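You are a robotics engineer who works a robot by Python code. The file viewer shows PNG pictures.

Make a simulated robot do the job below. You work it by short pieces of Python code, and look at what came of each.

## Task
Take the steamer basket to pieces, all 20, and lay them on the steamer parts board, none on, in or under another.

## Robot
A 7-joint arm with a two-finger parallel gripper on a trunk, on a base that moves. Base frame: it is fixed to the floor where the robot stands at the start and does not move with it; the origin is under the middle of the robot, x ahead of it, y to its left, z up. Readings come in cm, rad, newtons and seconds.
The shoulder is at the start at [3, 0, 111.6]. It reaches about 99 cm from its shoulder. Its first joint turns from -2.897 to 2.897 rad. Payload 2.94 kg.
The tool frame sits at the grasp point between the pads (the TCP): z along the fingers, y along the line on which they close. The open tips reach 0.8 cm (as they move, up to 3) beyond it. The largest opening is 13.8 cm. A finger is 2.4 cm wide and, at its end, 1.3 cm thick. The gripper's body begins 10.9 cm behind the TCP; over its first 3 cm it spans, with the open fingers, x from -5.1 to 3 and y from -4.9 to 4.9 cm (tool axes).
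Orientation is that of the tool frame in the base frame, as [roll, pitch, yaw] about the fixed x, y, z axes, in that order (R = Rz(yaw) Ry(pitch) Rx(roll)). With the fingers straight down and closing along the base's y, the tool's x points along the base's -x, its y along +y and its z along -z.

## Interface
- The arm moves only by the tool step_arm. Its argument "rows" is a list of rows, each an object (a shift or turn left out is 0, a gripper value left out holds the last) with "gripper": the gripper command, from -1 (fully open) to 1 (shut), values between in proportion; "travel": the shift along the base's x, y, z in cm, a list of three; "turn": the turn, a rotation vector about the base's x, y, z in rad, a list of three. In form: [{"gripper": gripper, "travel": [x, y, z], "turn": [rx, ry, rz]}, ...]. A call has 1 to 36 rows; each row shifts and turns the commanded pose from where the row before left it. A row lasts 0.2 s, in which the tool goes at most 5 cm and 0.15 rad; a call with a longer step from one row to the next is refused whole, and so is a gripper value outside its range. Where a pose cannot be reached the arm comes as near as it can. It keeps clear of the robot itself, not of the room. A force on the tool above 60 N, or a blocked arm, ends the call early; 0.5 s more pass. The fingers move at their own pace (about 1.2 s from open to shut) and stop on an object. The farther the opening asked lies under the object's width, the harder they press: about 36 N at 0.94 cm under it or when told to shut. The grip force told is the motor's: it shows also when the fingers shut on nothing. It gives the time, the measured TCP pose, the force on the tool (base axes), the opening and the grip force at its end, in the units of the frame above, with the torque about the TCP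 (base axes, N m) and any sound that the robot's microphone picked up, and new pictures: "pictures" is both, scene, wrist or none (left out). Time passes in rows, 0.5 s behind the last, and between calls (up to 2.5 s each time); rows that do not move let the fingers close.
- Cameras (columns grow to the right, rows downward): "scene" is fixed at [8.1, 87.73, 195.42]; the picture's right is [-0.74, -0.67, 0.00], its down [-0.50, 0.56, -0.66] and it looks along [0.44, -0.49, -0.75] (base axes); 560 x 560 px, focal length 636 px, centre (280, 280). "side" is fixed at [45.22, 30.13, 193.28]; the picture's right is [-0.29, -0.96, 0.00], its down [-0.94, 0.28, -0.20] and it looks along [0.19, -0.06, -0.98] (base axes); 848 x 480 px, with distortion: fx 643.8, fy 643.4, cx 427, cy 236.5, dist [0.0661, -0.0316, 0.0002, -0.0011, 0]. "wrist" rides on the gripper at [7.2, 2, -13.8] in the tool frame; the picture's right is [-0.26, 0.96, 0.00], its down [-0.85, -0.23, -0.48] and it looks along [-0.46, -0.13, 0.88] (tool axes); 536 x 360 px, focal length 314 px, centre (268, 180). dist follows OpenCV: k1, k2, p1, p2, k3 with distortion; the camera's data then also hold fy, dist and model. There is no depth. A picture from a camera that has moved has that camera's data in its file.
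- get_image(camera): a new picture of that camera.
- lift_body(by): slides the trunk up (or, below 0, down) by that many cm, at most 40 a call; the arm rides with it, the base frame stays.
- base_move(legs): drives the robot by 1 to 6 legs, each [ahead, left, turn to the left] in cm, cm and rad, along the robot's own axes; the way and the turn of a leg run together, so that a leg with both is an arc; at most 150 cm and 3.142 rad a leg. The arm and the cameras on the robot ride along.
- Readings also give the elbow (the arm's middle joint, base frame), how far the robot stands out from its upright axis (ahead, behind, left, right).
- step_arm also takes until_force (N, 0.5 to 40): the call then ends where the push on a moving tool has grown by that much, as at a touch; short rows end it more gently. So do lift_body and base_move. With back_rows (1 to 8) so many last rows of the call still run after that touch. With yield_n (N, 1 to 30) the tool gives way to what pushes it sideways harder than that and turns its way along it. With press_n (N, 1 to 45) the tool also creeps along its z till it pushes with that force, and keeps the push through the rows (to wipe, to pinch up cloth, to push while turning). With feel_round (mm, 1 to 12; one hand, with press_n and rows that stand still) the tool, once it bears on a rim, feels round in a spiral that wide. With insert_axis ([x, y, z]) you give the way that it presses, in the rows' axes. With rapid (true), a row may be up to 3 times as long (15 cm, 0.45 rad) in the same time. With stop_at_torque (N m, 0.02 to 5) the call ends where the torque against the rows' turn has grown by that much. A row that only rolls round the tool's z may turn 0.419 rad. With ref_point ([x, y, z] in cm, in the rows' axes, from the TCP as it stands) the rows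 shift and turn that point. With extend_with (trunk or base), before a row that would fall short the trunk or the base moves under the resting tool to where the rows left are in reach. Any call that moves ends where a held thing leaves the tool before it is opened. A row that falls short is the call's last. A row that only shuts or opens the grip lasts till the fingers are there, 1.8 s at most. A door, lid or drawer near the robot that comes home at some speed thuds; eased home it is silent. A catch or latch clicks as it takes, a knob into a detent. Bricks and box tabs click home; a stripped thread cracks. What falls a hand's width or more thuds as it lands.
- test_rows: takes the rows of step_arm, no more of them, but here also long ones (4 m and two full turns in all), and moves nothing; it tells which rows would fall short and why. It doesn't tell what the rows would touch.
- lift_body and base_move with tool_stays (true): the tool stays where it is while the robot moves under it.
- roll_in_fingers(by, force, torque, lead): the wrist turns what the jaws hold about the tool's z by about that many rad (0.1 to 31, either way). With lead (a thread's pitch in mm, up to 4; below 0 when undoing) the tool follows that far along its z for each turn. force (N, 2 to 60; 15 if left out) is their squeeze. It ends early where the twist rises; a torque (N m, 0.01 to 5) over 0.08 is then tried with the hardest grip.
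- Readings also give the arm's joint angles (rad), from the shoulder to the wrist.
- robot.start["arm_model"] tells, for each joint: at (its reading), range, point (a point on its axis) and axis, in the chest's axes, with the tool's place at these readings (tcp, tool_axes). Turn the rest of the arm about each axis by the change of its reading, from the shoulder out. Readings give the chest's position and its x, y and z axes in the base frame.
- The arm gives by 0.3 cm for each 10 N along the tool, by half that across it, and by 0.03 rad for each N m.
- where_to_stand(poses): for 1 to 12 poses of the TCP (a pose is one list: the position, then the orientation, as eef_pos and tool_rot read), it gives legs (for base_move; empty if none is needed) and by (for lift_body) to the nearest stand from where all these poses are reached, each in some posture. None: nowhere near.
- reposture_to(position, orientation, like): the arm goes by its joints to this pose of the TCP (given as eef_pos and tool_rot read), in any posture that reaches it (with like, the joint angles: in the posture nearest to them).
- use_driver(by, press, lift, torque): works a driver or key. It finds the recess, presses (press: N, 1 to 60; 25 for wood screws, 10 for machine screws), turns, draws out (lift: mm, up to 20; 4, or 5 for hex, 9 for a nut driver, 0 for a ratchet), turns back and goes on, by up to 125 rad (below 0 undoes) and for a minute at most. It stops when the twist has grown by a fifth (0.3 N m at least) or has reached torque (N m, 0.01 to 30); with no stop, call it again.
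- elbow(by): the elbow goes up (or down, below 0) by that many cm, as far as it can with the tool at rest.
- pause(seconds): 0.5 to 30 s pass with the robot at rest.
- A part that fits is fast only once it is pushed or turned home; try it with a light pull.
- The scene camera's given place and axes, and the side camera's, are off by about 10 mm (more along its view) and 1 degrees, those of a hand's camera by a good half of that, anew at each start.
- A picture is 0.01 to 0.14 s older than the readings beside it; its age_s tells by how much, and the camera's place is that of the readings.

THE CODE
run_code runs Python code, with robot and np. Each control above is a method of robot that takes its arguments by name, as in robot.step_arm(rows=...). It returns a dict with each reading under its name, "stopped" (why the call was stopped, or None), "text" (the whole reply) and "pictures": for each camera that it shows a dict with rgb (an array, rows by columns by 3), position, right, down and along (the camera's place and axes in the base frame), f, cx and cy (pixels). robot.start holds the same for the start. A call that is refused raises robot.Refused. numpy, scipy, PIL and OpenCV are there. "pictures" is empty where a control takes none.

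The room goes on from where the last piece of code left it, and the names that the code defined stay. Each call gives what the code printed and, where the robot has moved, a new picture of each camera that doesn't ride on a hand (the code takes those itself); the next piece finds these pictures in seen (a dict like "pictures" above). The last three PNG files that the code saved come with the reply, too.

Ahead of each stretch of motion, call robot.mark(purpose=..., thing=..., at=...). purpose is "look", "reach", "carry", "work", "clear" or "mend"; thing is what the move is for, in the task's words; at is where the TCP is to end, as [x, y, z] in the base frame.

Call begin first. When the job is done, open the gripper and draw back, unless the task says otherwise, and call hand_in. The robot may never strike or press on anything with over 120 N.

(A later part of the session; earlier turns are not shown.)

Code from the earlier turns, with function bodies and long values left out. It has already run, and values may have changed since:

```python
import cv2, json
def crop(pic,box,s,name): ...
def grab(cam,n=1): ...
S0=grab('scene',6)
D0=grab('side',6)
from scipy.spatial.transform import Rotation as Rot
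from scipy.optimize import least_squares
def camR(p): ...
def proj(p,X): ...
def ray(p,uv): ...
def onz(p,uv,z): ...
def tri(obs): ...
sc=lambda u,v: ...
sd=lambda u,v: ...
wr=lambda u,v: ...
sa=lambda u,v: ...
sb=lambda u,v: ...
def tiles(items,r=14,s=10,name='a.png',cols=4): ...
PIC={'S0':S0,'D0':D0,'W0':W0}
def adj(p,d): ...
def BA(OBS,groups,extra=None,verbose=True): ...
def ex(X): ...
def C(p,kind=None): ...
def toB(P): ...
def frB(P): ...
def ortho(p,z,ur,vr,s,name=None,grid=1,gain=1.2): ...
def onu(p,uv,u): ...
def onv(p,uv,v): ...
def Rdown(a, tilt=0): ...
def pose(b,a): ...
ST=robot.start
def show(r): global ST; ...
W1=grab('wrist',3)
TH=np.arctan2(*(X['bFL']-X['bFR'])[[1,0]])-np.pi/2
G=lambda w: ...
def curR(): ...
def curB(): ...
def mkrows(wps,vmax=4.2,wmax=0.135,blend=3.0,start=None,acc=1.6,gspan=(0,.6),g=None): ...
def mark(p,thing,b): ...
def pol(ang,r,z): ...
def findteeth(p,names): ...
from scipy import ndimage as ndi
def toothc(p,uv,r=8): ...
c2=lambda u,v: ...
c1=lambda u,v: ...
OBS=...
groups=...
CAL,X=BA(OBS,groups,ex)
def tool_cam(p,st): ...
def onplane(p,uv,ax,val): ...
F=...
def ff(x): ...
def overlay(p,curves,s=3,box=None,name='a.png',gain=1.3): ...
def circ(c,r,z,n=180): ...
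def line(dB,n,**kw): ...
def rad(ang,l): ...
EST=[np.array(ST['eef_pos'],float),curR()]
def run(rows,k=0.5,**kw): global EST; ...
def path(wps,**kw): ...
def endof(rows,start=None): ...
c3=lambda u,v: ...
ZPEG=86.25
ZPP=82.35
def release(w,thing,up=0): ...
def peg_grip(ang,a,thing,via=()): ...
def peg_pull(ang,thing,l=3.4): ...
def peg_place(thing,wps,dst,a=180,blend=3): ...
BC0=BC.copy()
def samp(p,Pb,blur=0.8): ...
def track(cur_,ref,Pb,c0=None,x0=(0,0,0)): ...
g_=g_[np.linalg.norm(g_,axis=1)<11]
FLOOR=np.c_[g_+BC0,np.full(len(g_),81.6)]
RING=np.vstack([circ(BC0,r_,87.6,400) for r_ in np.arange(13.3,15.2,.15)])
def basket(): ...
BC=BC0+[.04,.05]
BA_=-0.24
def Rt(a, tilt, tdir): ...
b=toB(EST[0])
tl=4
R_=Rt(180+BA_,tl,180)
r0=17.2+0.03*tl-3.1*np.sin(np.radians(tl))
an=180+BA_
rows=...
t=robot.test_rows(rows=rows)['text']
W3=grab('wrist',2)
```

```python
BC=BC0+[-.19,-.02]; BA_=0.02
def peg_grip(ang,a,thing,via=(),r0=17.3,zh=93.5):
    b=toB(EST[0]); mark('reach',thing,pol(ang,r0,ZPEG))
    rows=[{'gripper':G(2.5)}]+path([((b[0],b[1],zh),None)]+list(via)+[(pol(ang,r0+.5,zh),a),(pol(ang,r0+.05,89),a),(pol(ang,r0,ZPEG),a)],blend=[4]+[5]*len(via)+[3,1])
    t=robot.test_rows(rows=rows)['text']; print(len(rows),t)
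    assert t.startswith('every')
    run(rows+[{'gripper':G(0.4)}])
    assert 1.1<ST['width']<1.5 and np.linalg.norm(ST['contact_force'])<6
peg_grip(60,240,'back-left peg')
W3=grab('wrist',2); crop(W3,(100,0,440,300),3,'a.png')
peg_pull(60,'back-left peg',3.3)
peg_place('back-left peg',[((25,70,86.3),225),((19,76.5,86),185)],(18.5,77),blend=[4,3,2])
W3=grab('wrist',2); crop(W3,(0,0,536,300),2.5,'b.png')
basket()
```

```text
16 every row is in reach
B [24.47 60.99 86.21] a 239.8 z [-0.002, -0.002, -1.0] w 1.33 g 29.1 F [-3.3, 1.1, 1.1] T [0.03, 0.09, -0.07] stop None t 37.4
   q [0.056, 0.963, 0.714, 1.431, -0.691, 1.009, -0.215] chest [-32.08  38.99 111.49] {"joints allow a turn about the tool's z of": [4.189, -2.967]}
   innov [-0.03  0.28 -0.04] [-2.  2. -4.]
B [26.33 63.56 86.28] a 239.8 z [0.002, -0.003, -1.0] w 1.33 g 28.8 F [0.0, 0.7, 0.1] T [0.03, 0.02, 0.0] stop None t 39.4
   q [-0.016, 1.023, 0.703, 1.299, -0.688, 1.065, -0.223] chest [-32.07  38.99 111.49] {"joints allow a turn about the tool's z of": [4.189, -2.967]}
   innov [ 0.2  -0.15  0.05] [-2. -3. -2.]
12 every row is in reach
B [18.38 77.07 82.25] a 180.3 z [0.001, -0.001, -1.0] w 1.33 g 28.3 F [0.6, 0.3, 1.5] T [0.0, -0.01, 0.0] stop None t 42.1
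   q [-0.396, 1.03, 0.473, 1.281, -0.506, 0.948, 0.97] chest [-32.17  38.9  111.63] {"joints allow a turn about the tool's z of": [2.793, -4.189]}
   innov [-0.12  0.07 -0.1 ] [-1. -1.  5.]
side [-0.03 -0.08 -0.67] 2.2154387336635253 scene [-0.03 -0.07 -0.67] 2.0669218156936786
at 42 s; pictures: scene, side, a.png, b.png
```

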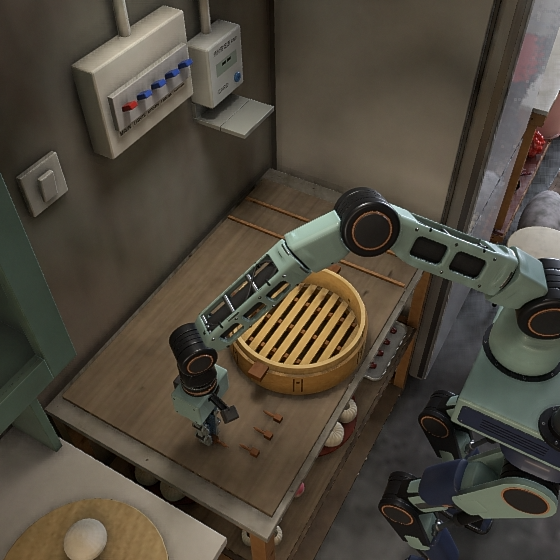

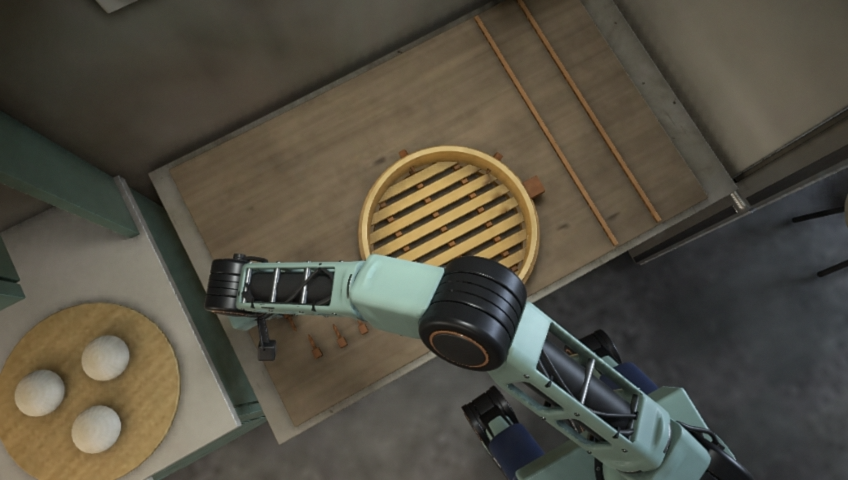

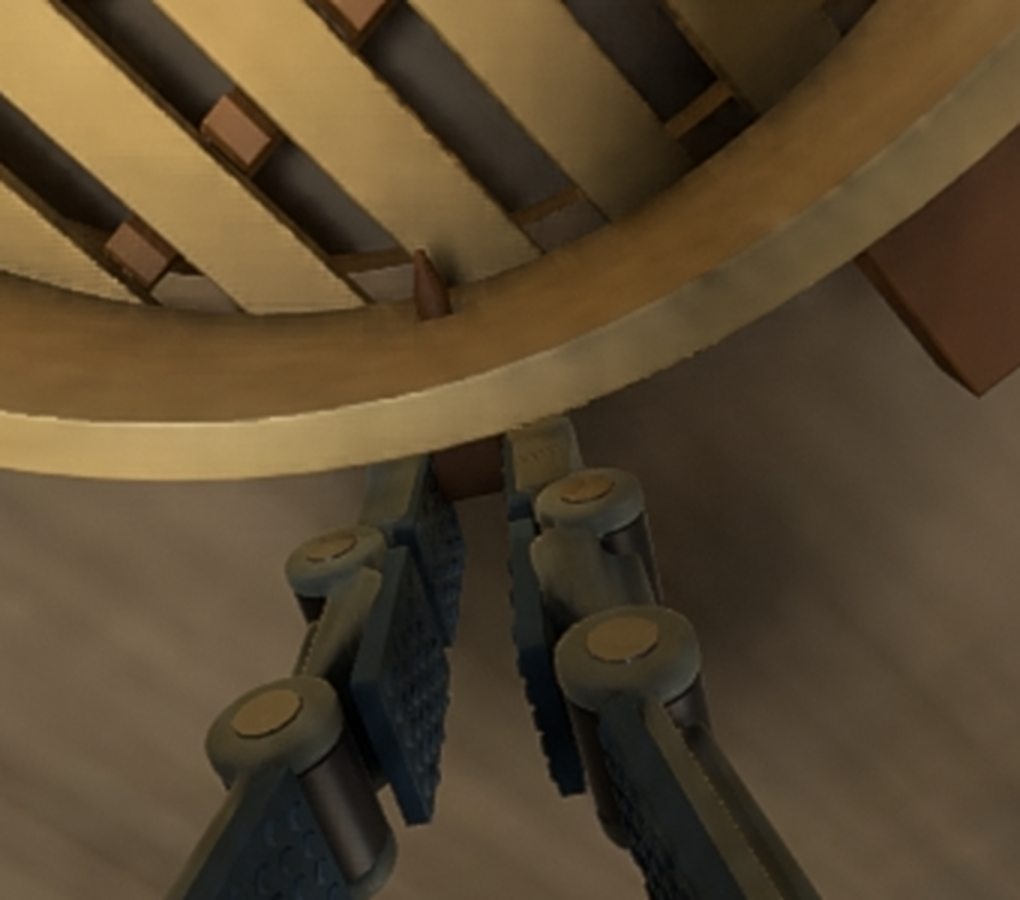

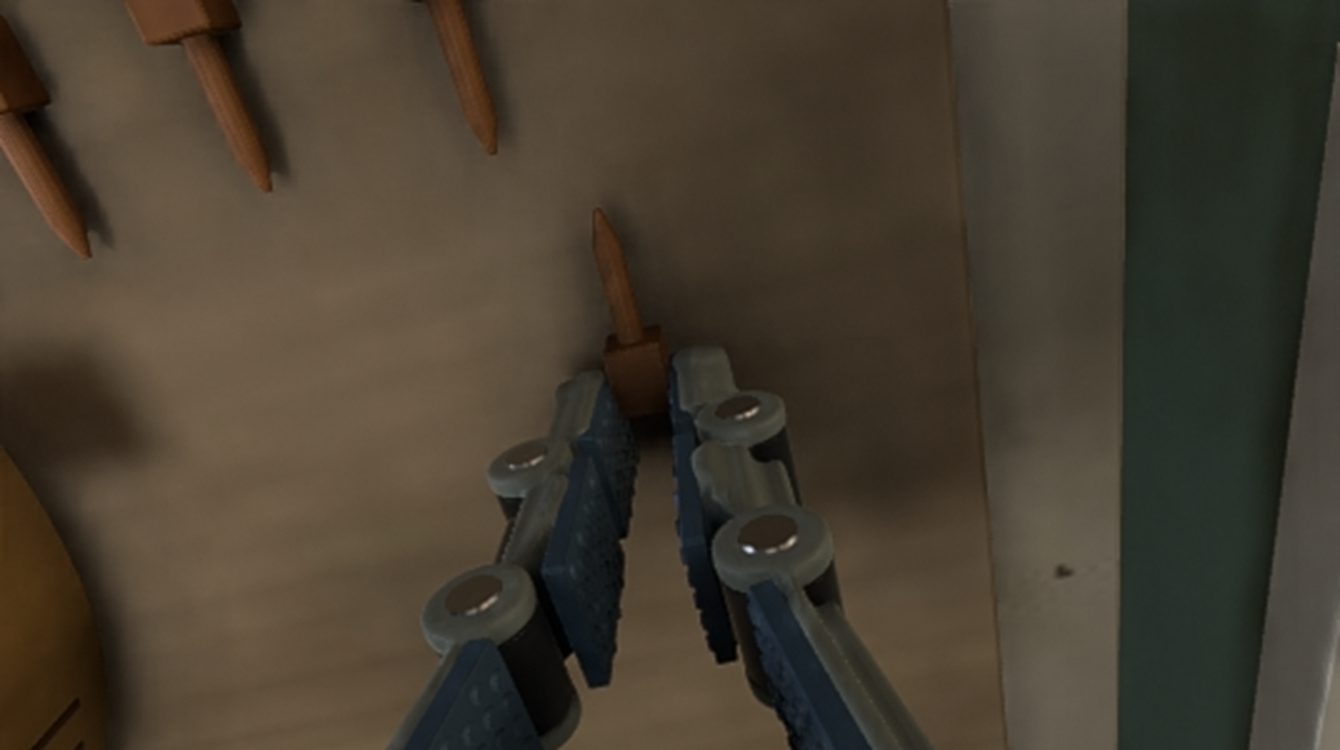

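```python
BC=BC0+[-.03-.15,-.08]; BA_=-0.67
peg_grip(0+BA_,180+BA_,'far peg',zh=93)
W3=grab('wrist',2); crop(W3,(0,0,536,300),2.5,'a.png')
peg_pull(0+BA_,'far peg',3.3)
peg_place('far peg',[((36.5,56,86.4),180),((26,70,86.3),180)],(18.5,72.7),blend=[5,5,2])
W3=grab('wrist',2); crop(W3,(0,0,536,300),2.5,'b.png')
basket()
```

```text
16 every row is in reach
B [33.06 45.58 86.43] a 179.1 z [-0.001, 0.005, -1.0] w 1.33 g 27.7 F [-0.5, 2.7, -0.4] T [0.09, -0.03, -0.02] stop None t 47.4
   q [0.171, 1.011, 0.492, 1.192, -0.473, 1.044, 0.377] chest [-32.23  38.98 111.84] {"joints allow a turn about the tool's z of": [3.316, -3.665]}
   innov [-0.1   0.11  0.18] [ 5.  1. -4.]
B [36.54 45.6  86.19] a 179.3 z [-0.001, 0.005, -1.0] w 1.33 g 27.8 F [0.2, 0.5, -0.3] T [-0.01, 0.0, -0.01] stop None t 49.3
   q [0.124, 1.115, 0.482, 0.97, -0.469, 1.148, 0.326] chest [-32.22  38.97 111.84] {"joints allow a turn about the tool's z of": [3.142, -3.491]}
   innov [ 0.13  0.11 -0.15] [3. 1. 1.]
13 every row is in reach
B [18.58 72.66 82.41] a 180.2 z [0.003, 0.0, -1.0] w 1.33 g 28.0 F [0.2, -0.9, 2.9] T [-0.01, 0.03, 0.0] stop None t 52.2
   q [-0.316, 0.965, 0.463, 1.415, -0.503, 0.878, 0.934] chest [-32.14  38.89 111.69] {"joints allow a turn about the tool's z of": [2.967, -4.189]}
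   innov [ 0.08 -0.04  0.06] [ 0. -3.  4.]
side [-0.   -0.24 -1.4 ] 4.392125545497237 scene [-0.01 -0.25 -1.41] 1.9361524431500072
at 52 s; pictures: scene, side, a.png, b.png
```

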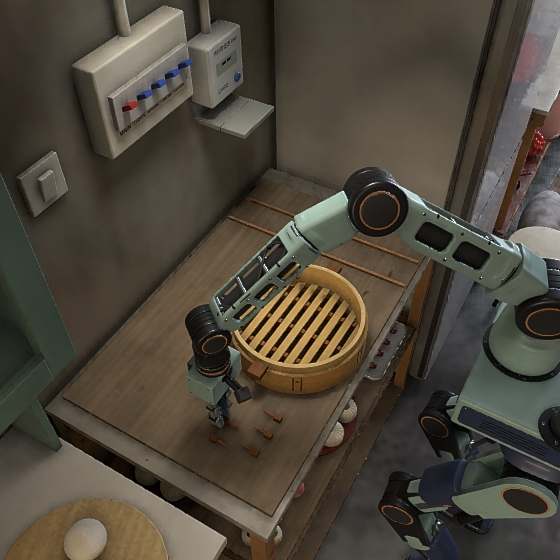

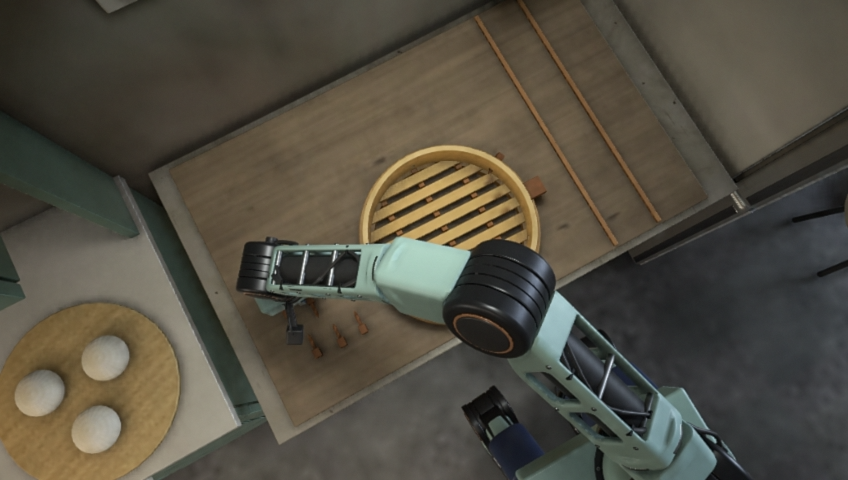

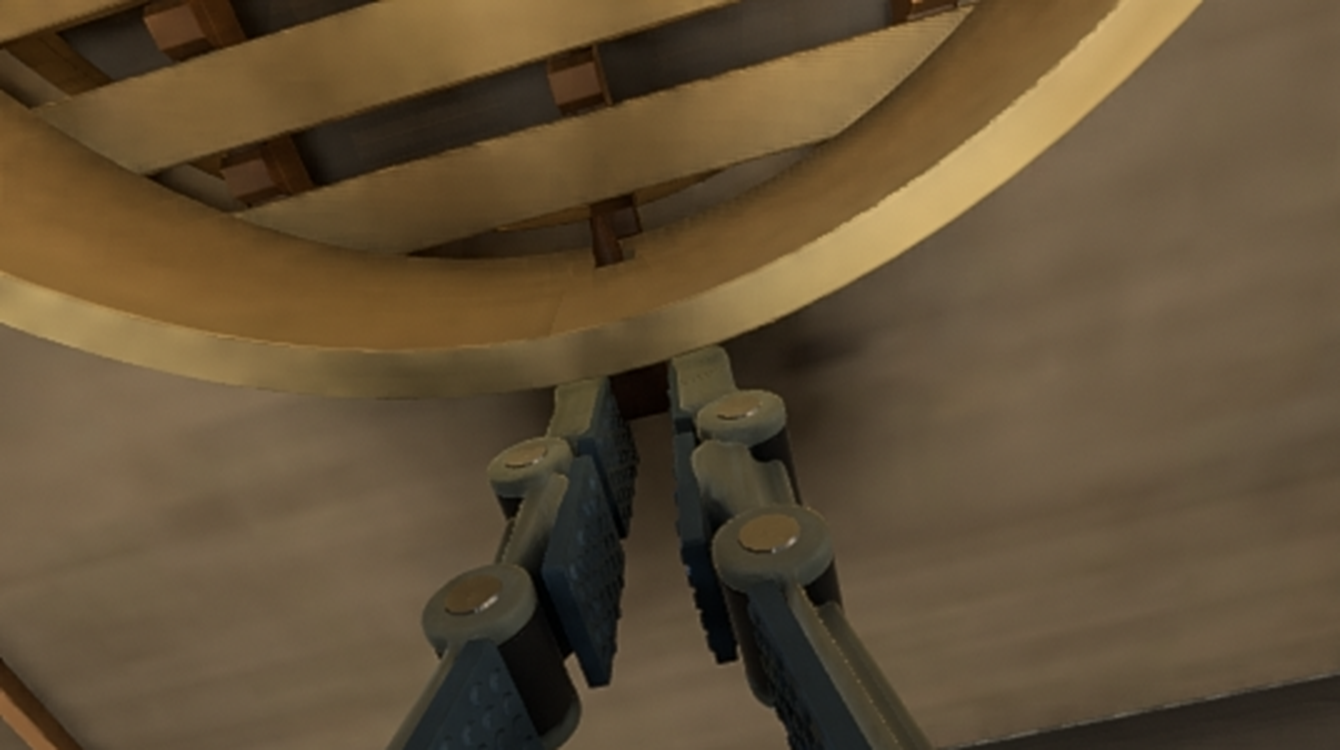

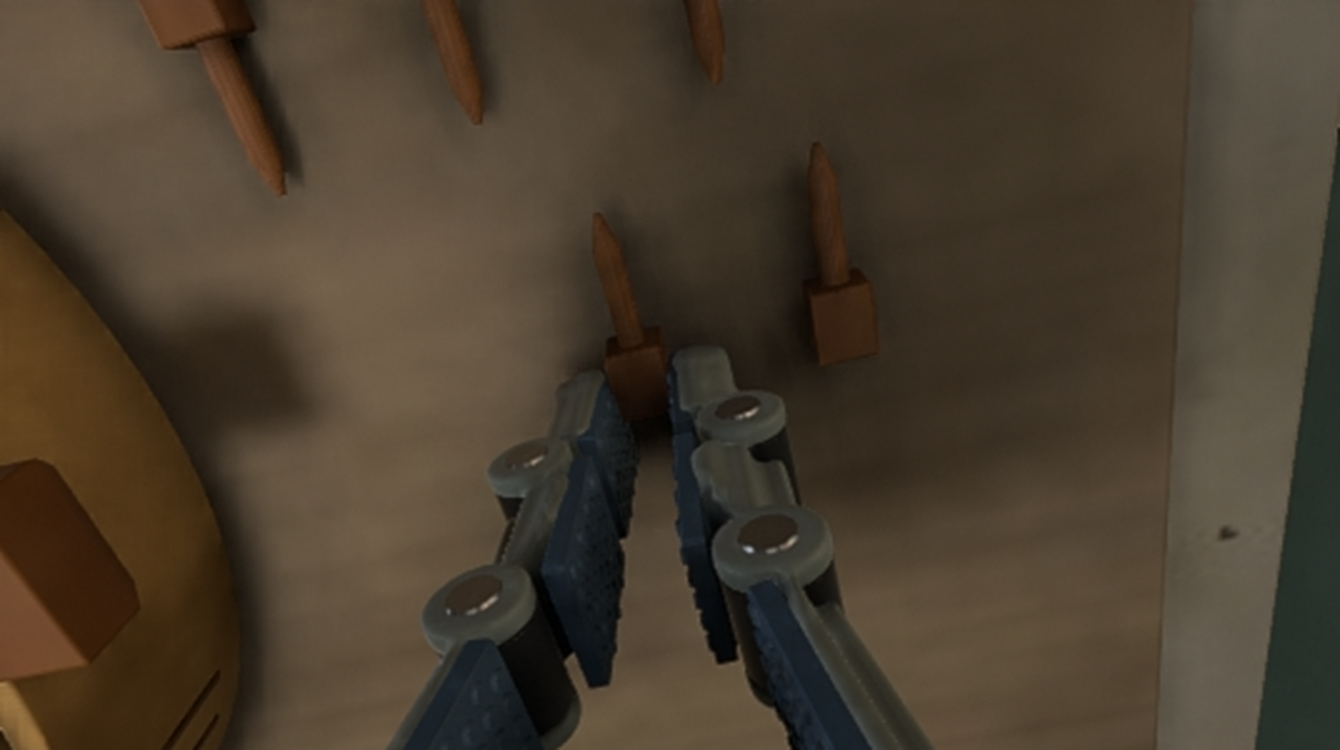

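```python
BC=BC0+[-.0,-.24]; BA_=-1.4
ang=300+BA_; a=120+BA_; b=toB(EST[0]); mark('reach','back-right peg',pol(ang,17.3,ZPEG))
rows=[{'gripper':G(2.5)}]+path([((b[0],b[1],93.5),None),(pol(ang,17.3,93.5),a),(pol(ang,17.3,89),a)],blend=[4,3])
t=robot.test_rows(rows=rows)['text']; print(len(rows),t); assert t.startswith('every')
run(rows)
W4=grab('wrist',3); ST4=ST; PIC['W4']=W4
heads=lambda ang:np.array([[ *(pol(ang,r_,0)[:2]+s_*0.6*np.array([-np.sin(np.radians(ang)),np.cos(np.radians(ang))])),84.02] for r_ in np.linspace(15.75,17.26,6) for s_ in(-1,1)])
cur=[(circ(BC,14.7,87.6),(255,0,0)),(circ(BC,13.8,87.6),(255,0,0)),(heads(ang),(0,255,255))]
overlay(W4,cur,3,None,'a.png')
```

```text
17 every row is in reach
B [24.34 30.11 88.82] a 118.7 z [-0.005, -0.003, -1.0] w 2.54 g 0.0 F [-0.6, 1.0, -0.3] T [-0.03, 0.02, -0.01] stop None t 56.4
   q [0.342, 0.721, 0.246, 1.592, -0.215, 0.86, 1.063] chest [-32.12  38.91 111.7 ] {"joints allow a turn about the tool's z of": [2.793, -4.712]}
   innov [ 0.02 -0.21 -0.18] [-3.  5.  2.]
at 56 s; pictures: scene, side, a.png
```

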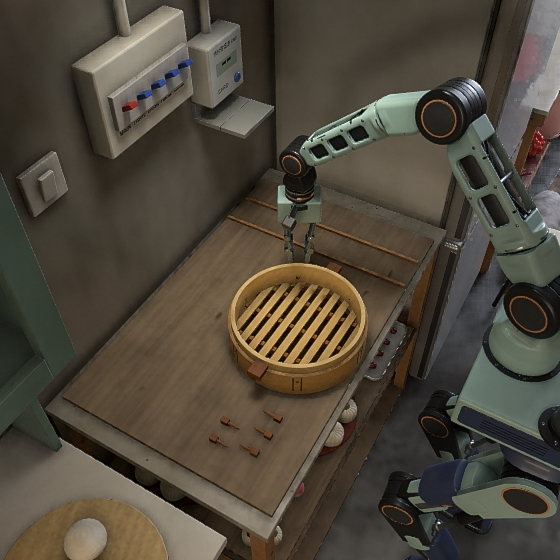

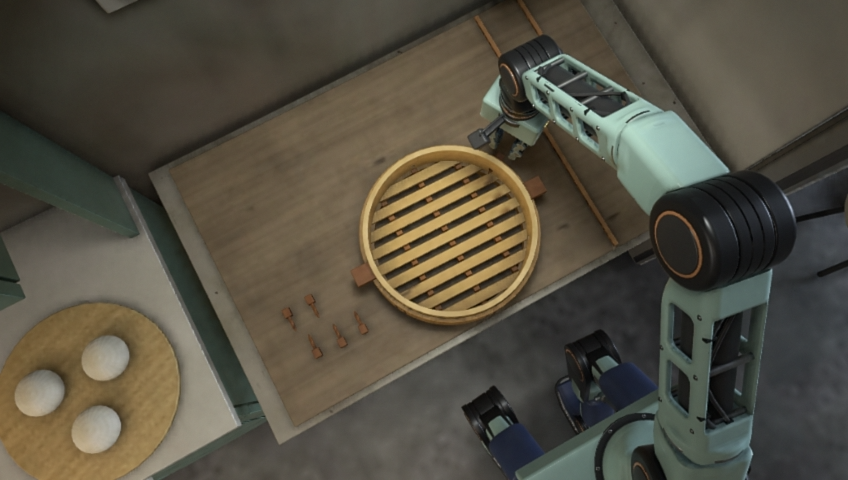

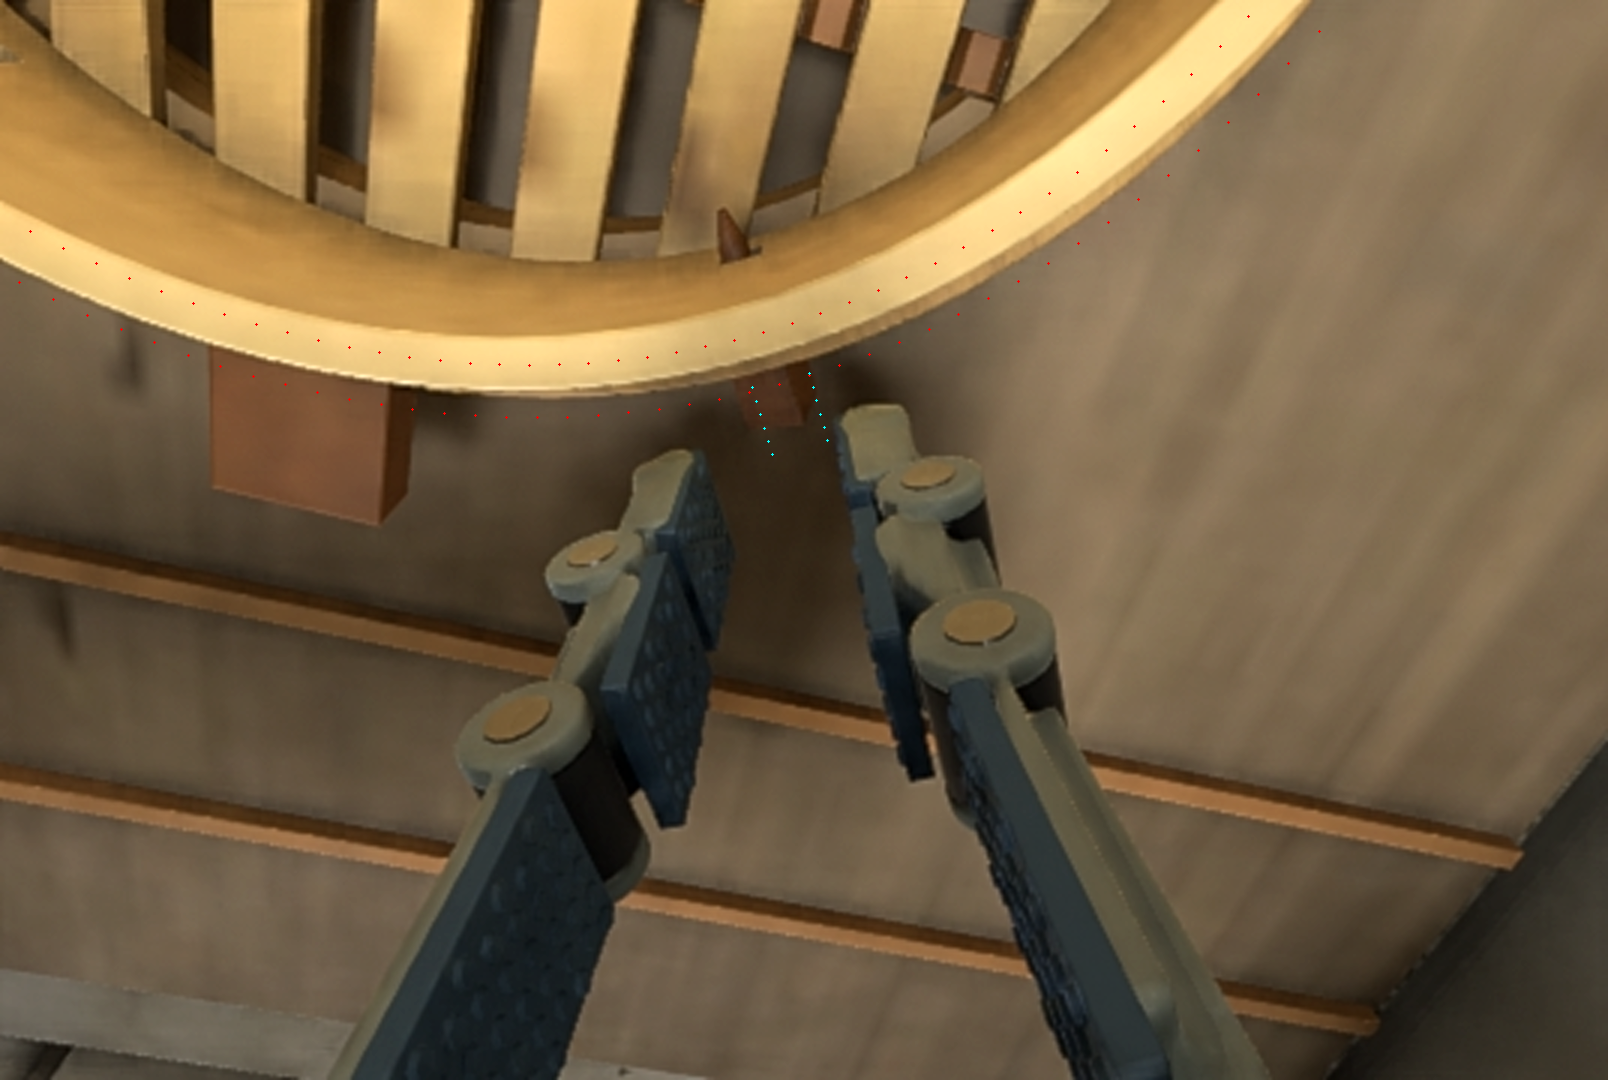

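```python
pa=toB(onz(C(W4),np.array([750,424])/3,84.1)); pb=toB(onz(C(W4),np.array([802,425])/3,84.1)); print(pa,pb,(pa+pb)/2,pol(ang,17.26,84))
OFF=np.array([-.40,.27]); 
d=toB(EST[0])-curB(); print(d)
BC=BC0+[-.0,-.24]+OFF+d[:2]
mark('reach','back-right peg',pol(ang,17.25,ZPEG))
run(path([(pol(ang,17.25,ZPEG),a)],acc=.9)+[{'gripper':G(0.4)}])
assert 1.1<ST['width']<1.5 and np.linalg.norm(ST['contact_force'])<6
peg_pull(ang,'back-right peg',3.3)
peg_place('back-right peg',[(pol(ang,21.5,94),125),((19,68.7,94),180)],(18.5,68.5),blend=[3.5,4,2])
W3=grab('wrist',2); crop(W3,(0,0,536,300),2.5,'b.png')
basket()
```

```text
[23.17 30.65 84.1 ] [24.22 30.88 84.1 ] [23.69 30.76 84.1 ] [24.3  30.36 84.  ]
[-0.01  0.1   0.09]
B [24.12 30.64 86.44] a 118.7 z [-0.004, -0.001, -1.0] w 1.32 g 28.6 F [1.2, 1.0, -0.2] T [-0.01, -0.09, -0.04] stop None t 58.1
   q [0.326, 0.752, 0.232, 1.62, -0.222, 0.799, 1.079] chest [-32.1   38.91 111.7 ] {"joints allow a turn about the tool's z of": [2.793, -4.712]}
   innov [ 0.23 -0.1   0.19] [-1.  4.  1.]
B [25.43 27.79 86.28] a 118.7 z [-0.004, -0.001, -1.0] w 1.32 g 28.7 F [0.2, -0.3, 0.4] T [0.04, 0.0, 0.02] stop None t 59.9
   q [0.365, 0.796, 0.227, 1.532, -0.218, 0.841, 1.021] chest [-32.11  38.9  111.7 ] {"joints allow a turn about the tool's z of": [2.793, -4.538]}
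   innov [-0.15 -0.   -0.06] [-0.  2.  0.]
18 every row is in reach
B [18.55 68.44 82.63] a 180.0 z [0.004, 0.007, -1.0] w 1.32 g 28.3 F [-0.5, -0.6, 7.3] T [-0.05, 0.0, 0.0] stop None t 63.7
   q [-0.236, 0.911, 0.464, 1.529, -0.501, 0.817, 0.897] chest [-32.18  38.87 111.68] {"joints allow a turn about the tool's z of": [3.142, -4.189]}
   innov [ 0.05 -0.06  0.28] [ 7. -4.  1.]
side [-0.06 -0.28 -1.68] 12.945221001232262 scene [-0.07 -0.29 -1.69] 2.0263663870344786
at 64 s; pictures: scene, side, b.png
```

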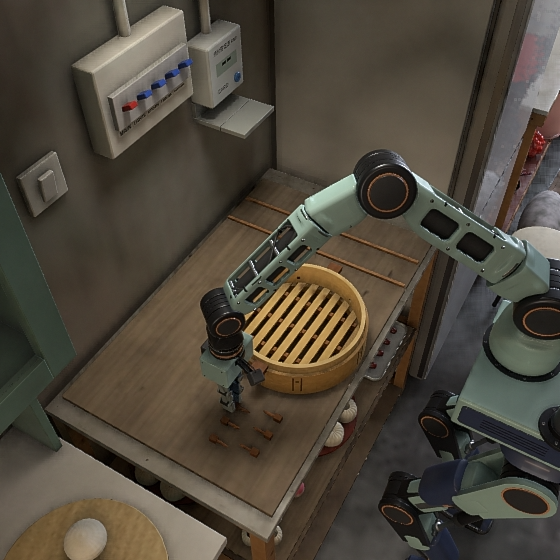

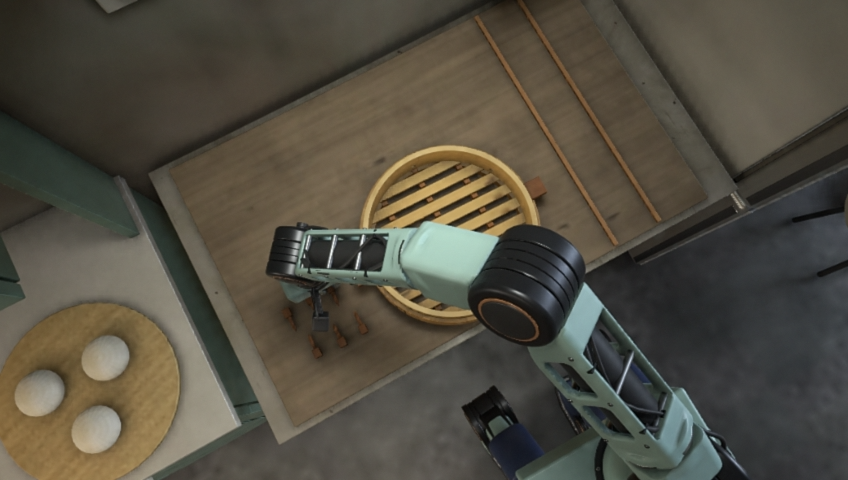

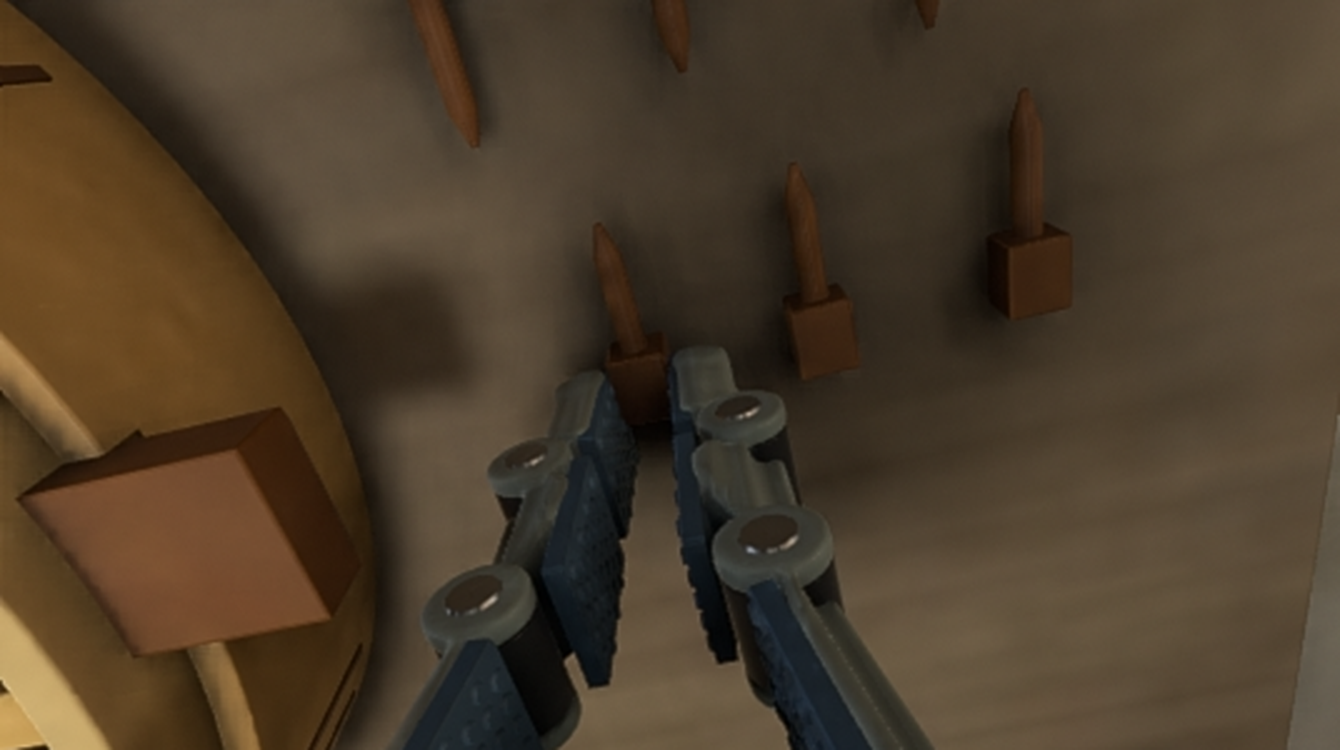

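```python
BC=BC0+[-.07,-.29]+OFF; BA_=-1.69; print(BC)
b=toB(EST[0]); ang=135+BA_; a=225+BA_
mark('reach','inner ring',pol(ang,14.25,89.45))
rows=[{'gripper':G(2.6)}]+path([((b[0],b[1],94.5),None),(pol(ang,14.25,94.5),a),(pol(ang,14.25,92),a)],blend=[4,2])
t=robot.test_rows(rows=rows)['text']; print(len(rows),t); assert t.startswith('every')
run(rows)
W5=grab('wrist',3); ST5=ST; PIC['W5']=W5
cur=[(circ(BC,14.7,87.7,360),(255,0,0)),(circ(BC,13.8,87.7,360),(255,0,0)),(circ(BC,15.6,85.7,360),(0,255,0)),(circ(BC,14.9,85.7,360),(0,255,0))]
overlay(W5,cur,3,None,'a.png')
```

```text
[15.57 45.73]
13 every row is in reach
B [ 5.85 56.12 91.91] a 223.1 z [0.001, -0.003, -1.0] w 2.62 g 0.1 F [-0.8, -0.3, -1.1] T [0.0, -0.01, 0.02] stop None t 67.4
   q [0.211, 0.431, 0.764, 2.15, -0.459, 0.724, 0.117] chest [-32.11  38.9  111.67] {"joints allow a turn about the tool's z of": [4.363, -3.665]}
   innov [ 0.05  0.02 -0.09] [-3. -1. -4.]
at 67 s; pictures: scene, side, a.png
```

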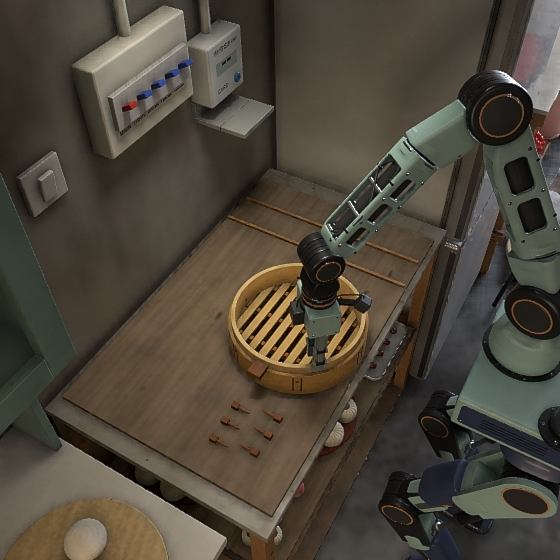

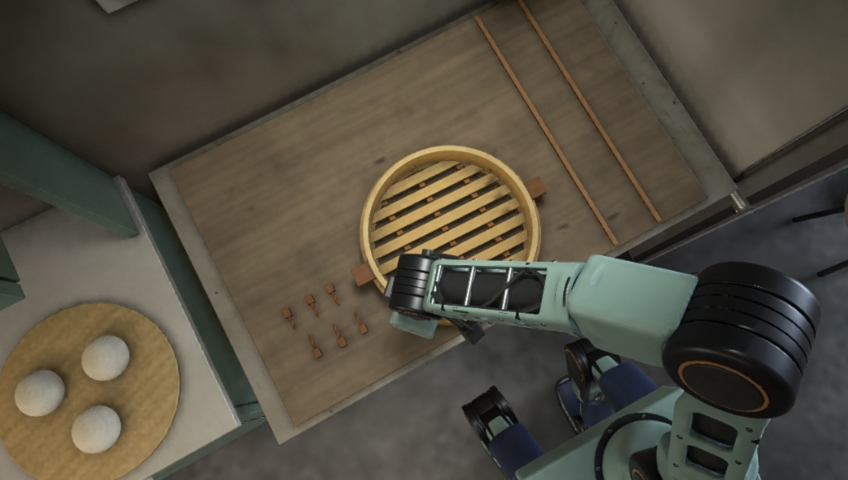

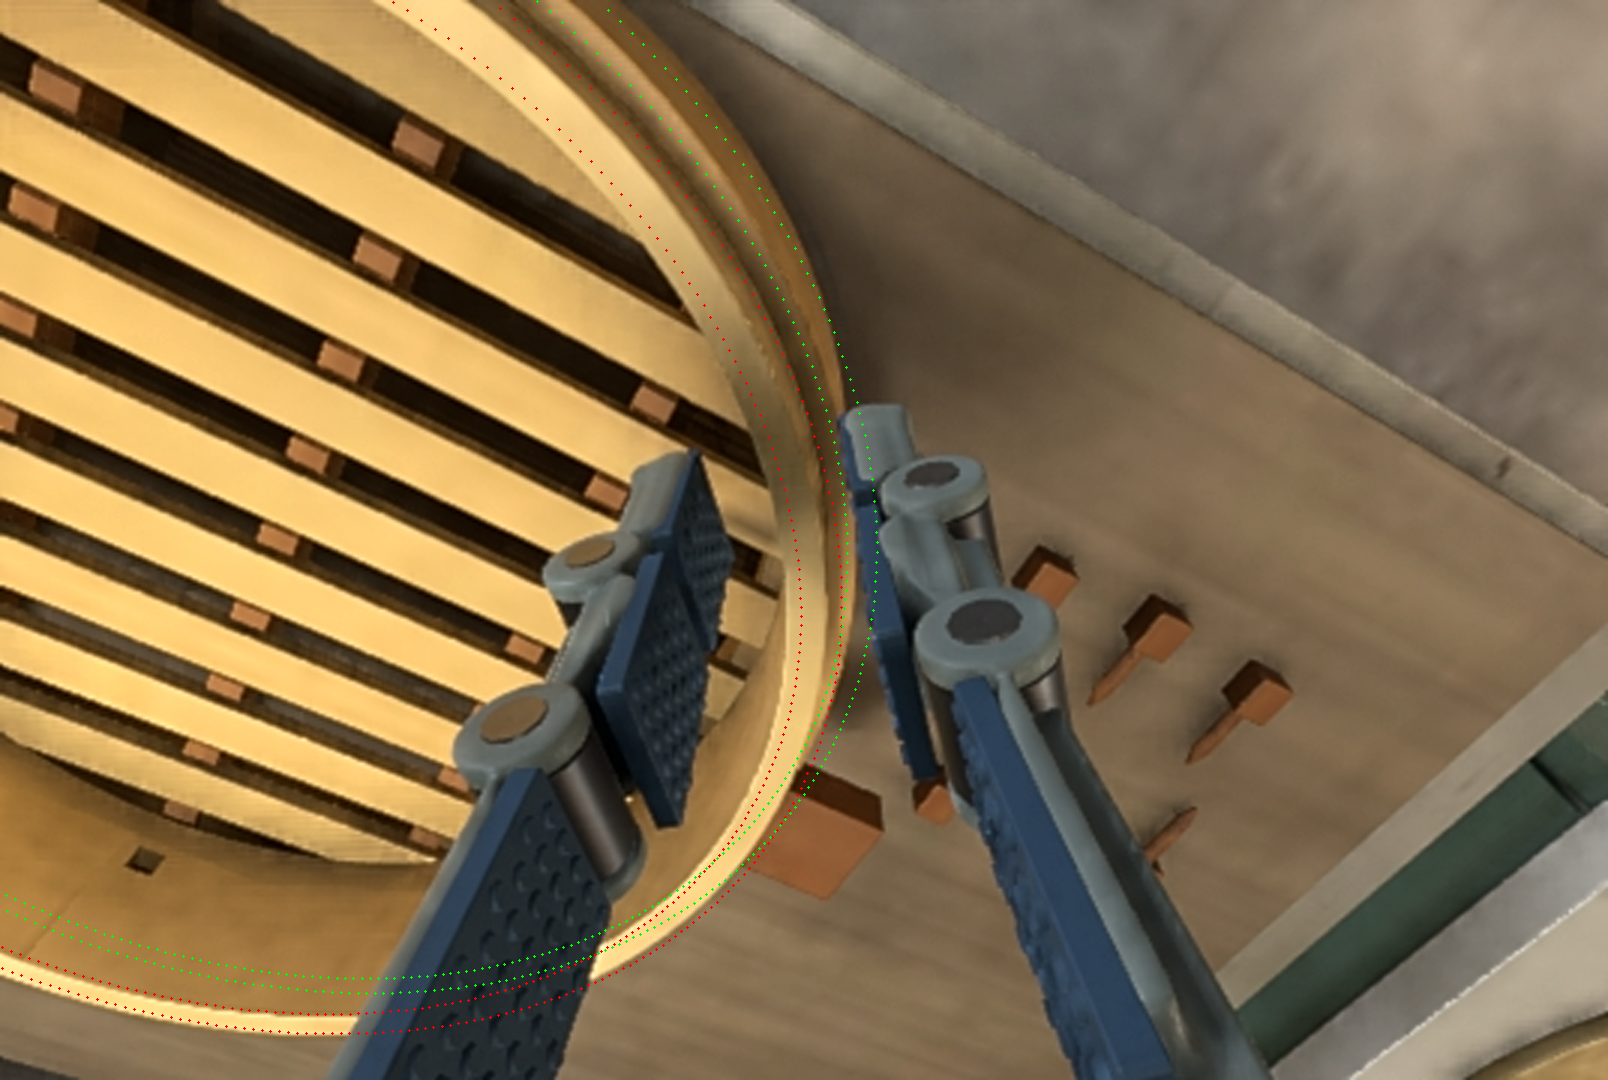

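```python
BP={'W4':(0,-.24,-1.4),'W5':(-.07,-.29,-1.69)}   # basket shift seen by the fixed cameras
def bmove(Pw,bp):
    Q=toB(Pw); t=np.radians(bp[2]); c,s=np.cos(t),np.sin(t)
    Q[...,:2]=(Q[...,:2]-BC0)@np.array([[c,s],[-s,c]])+BC0+np.array(bp[:2]); return frB(Q)
teeth={f't{i}_{j}':frB([BC0[0]+3.0*(i-3.5),BC0[1]+7.5*(j-1),81.59]) for i in range(8) for j in range(3)}
it=[]
for n in ['t0_1','t1_0','t1_1','t1_2','t2_0','t2_1','t2_2','t3_1','t4_1','t4_2','t5_1','t6_1','t7_1']:
    it.append((n,W5,proj(C(W5),bmove(teeth[n],BP['W5']))[0]))
for n in ['lugL1','lugL2']: it.append((n,W5,proj(C(W5),bmove(X[n],BP['W5']))[0]))
it+=[('lugR2',W4,np.array([211,487])/3),('lugR1',W4,np.array([380,524])/3),('r1B',W4,np.array([1518,860])/3),('t6_0',W4,np.array([977,63])/3),('r2B',W4,np.array([1375,1025])/3),('r2B',W1,np.array([703,752])/2.5)]
tiles(it,r=14,s=8,cols=7)
print(proj(C(W4),bmove(teeth['t6_0'],BP['W4']))*3,proj(C(W4),X['r1B'])*3)
```

```text
[[844.84  44.95]] [[1512.75  872.76]]
at 67 s; pictures: a.png
```

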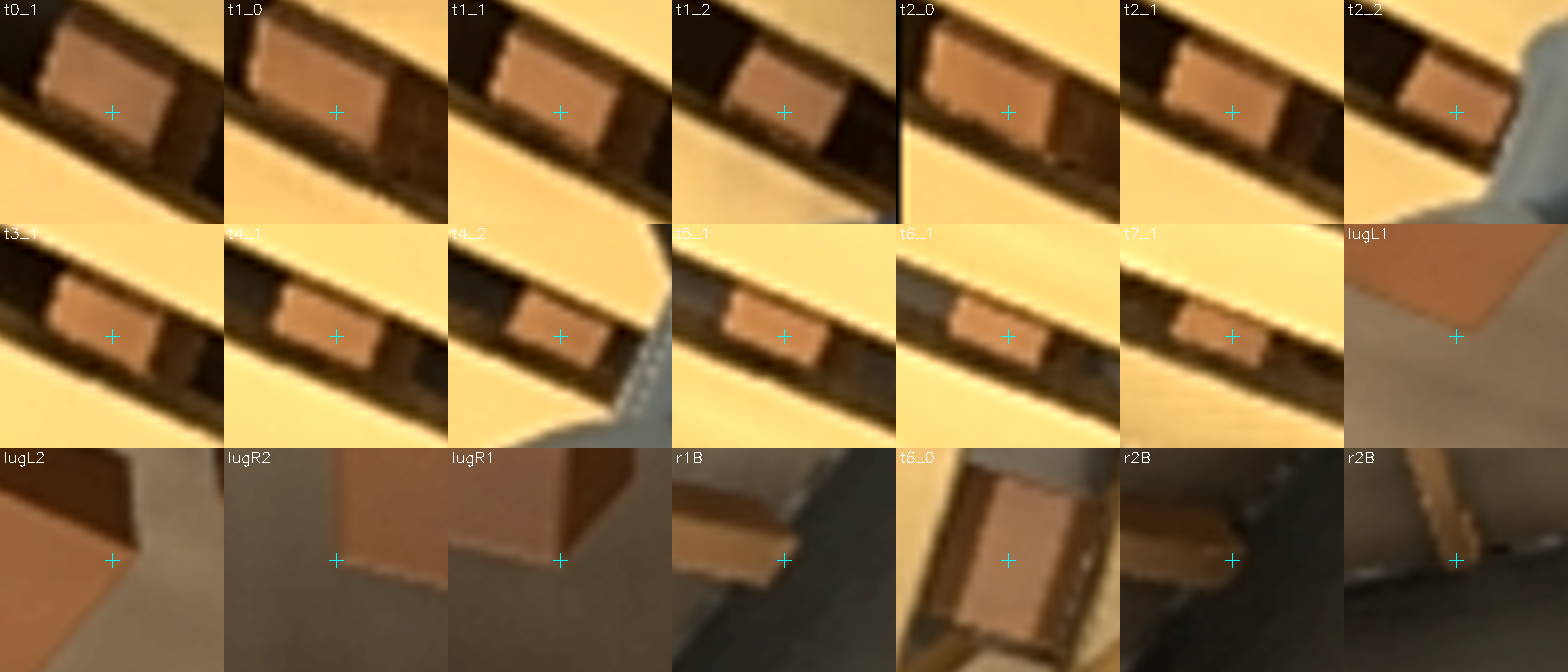

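```python
o5={'t0_1':(-.6,-2.1),'t1_0':(-2.25,-4),'t1_1':(-.9,-2.5),'t1_2':(.1,-1.5),'t2_0':(-2.25,-3.1),'t2_1':(-.9,-2.1),'t2_2':(-.25,-1.6),'t3_1':(-.75,-1.6),'t4_1':(-1,-1.4),'t4_2':(-.1,-1),'t5_1':(-1,-1.1),'t6_1':(-1.1,-1),'lugL1':(2.1,-.4),'lugL2':(3.4,-1)}
OBS2=list(OBS)+[(n,'W5',uv+np.array(o5[n])) for n,p,uv in it if p is W5 and n in o5]
OBS2+=[('lugR2','W4',np.array([211,487])/3+[0,.1]),('lugR1','W4',np.array([380,524])/3+[-.1,.7]),('r1B','W4',np.array([1518,860])/3+[-.1,.2]),('t7_0','W4',np.array([977,63])/3+[1.1,-.25])]
OBS2=[o for o in OBS2 if not o[0].startswith('p240')]
tc0=dict(W5); Rr=Rot.from_euler('xyz',ST5['tool_rot']).as_matrix(); tc0['position']=Rr.T@(W5['position']-ST5['eef_pos'])
for k in('right','down','along'): tc0[k]=Rr.T@W5[k]
print(tc0['position'],camR(tc0).T)
def BA2(OBS,wp,verbose=True,sp=.12,sr=.0035,zb=79.05):
    names=sorted({o[0] for o in OBS if not(o[0][0]=='t' and o[0][1].isdigit())})
    X0=np.array([X[n] for n in names]); nW=len(wp)
    x0=np.r_[CAL['S'],CAL['D'],CAL['W'],np.zeros(6*nW),BC0,81.6,0,1.2,3,3,0,X0.ravel()]
    def un(x):
        d={'S':x[:6],'D':x[6:12],'W':x[12:18]}; e=dict(zip(wp,x[18:18+6*nW].reshape(-1,6))); k=18+6*nW
        return d,e,x[k:k+4],x[k+4:k+8],dict(zip(names,x[k+8:].reshape(-1,3)))
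    def f(x,det=False):
        d,e,bk,fg,Xd=un(x); Cs={}
        for c in {o[1] for o in OBS}:
            q=adj(PIC[c],d[c[0]])
            if c in e:
                # noise about the TCP
                Rn=Rot.from_rotvec(e[c][3:]).as_matrix(); Rc=camR(PIC[c]); Rtool=Rc@camR(tc0).T; tcp=PIC[c]['position']-Rtool@tc0['position']
                q['position']=tcp+e[c][:3]+Rn@(q['position']-tcp)
                for kk in('right','down','along'): q[kk]=Rn@q[kk]
            Cs[c]=q
        r=[];byc={}
        for k,c,uv in OBS:
            if k in Xd: Pw=Xd[k]
            else:
                i,j=map(int,k[1:].split('_')); a_,b_=3.0*(i-3.5),7.5*(j-1)
                Pw=frB([bk[0]+a_-b_*bk[3],bk[1]+b_+a_*bk[3],bk[2]])
            if c in BP and (k not in Xd or k.startswith('lug')): Pw=bmove(Pw,BP[c])
            byc.setdefault(c,[]).append(np.r_[Pw,uv])
        for c,A in byc.items():
            A=np.array(A); rr=(proj(Cs[c],A[:,:3])-A[:,3:]).ravel(); r.append(rr/.4)
            if det: print(c,len(A),'rms',np.sqrt((rr**2).mean()).round(2))
        t=adj(tc0,d['W']); hw,zc,wc,xo=fg
        Q={'oLn':(xo+hw,-6.9,.8),'oLf':(xo-hw,-6.9,.8),'oRn':(xo+hw,6.9,.8),'oRf':(xo-hw,6.9,.8),'cLn':(xo+hw,-wc/2,zc),'cLf':(xo-hw,-wc/2,zc),'cRn':(xo+hw,wc/2,zc)}
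        rr=np.concatenate([proj(t,Q[k])[0]-F[k] for k in F]); r.append(rr/.8); r.append([xo/.05])
        if det: print('fingers',rr)
        for c,s in (('S',1),('D',1),('W',.55)):
            r.append(d[c][:3]/np.array([.7,.7,1.2])/s); r.append(d[c][3:]/(0.012*s))
        for c in e: r.append(e[c][:3]/sp); r.append(e[c][3:]/sr)
        for g in groups[:4]:
            z=np.array([Xd[n][2] for n in g]); r.append((z-z.mean())/0.02)
        r.append(ex(Xd)); r.append([(Xd['bFL'][2]-zb)/.25])
        return np.concatenate(r)
    s=least_squares(f,x0,loss='soft_l1',f_scale=2); d,e,bk,fg,Xd=un(s.x); f(s.x,True)
    for c in d: print(c,d[c][:3],np.degrees(d[c][3:]))
    for c in e: print(c,e[c][:3],e[c][3:]*1000)
    print('basket',bk,'fing',fg)
    for n in names: print(n,toB(Xd[n]))
    return d,e,bk,fg,Xd
res=BA2(OBS2,['W0','W1','W2','W4','W5'])
```

```text
[  7.18   1.88 -13.8 ] [[-0.26  0.97  0.  ]
 [-0.85 -0.23 -0.48]
 [-0.46 -0.13  0.88]]
S0 27 rms 0.27
D0 25 rms 0.29
W0 5 rms 0.31
W1 15 rms 0.26
W2 13 rms 0.15
W5 14 rms 0.25
W4 4 rms 0.17
fingers [-0.02 -0.2   0.32  0.36 -0.14  0.21  0.41 -0.67 -0.35 -0.6   0.08  0.02 -0.01  0.52]
S [-0.11 -0.57 -0.7 ] [ 0.93 -0.85  0.27]
D [ 0.2  -0.14 -0.67] [-0.29 -0.55 -0.27]
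W [ 0.35 -0.4   0.24] [ 0.3   0.34 -0.67]
W0 [-0.01 -0.07 -0.05] [ 0.03 -0.66  0.13]
W1 [-0.12  0.07  0.05] [-1.1  -0.02  1.72]
W2 [0.07 0.07 0.1 ] [-3.08  0.13 -0.11]
W4 [-0.   -0.07  0.01] [-0.   -0.89 -1.25]
W5 [ 0.05  0.02 -0.09] [1.58 0.63 0.85]
basket [15.86 46.06 81.65  0.01] fing [ 1.2   2.92  3.05 -0.02]
bBL [51.6  84.95 78.83]
bFL [-0.49 84.55 78.83]
bFR [ 0.16  0.47 78.83]
lugL1 [17.22 64.06 86.53]
lugL2 [14.19 64.04 86.53]
lugR1 [17.4  28.04 86.51]
lugR2 [14.37 28.03 86.53]
r1B [51.62 20.14 79.76]
r1F [ 0.49 19.87 79.76]
r2F [ 0.55 10.88 79.76]
tBL [53.5  88.89 77.71]
tFL [-1.83 88.41 77.71]
tFR [-1.08 -5.74 77.7 ]
at 67 s; pictures: none, as the robot has not moved
```

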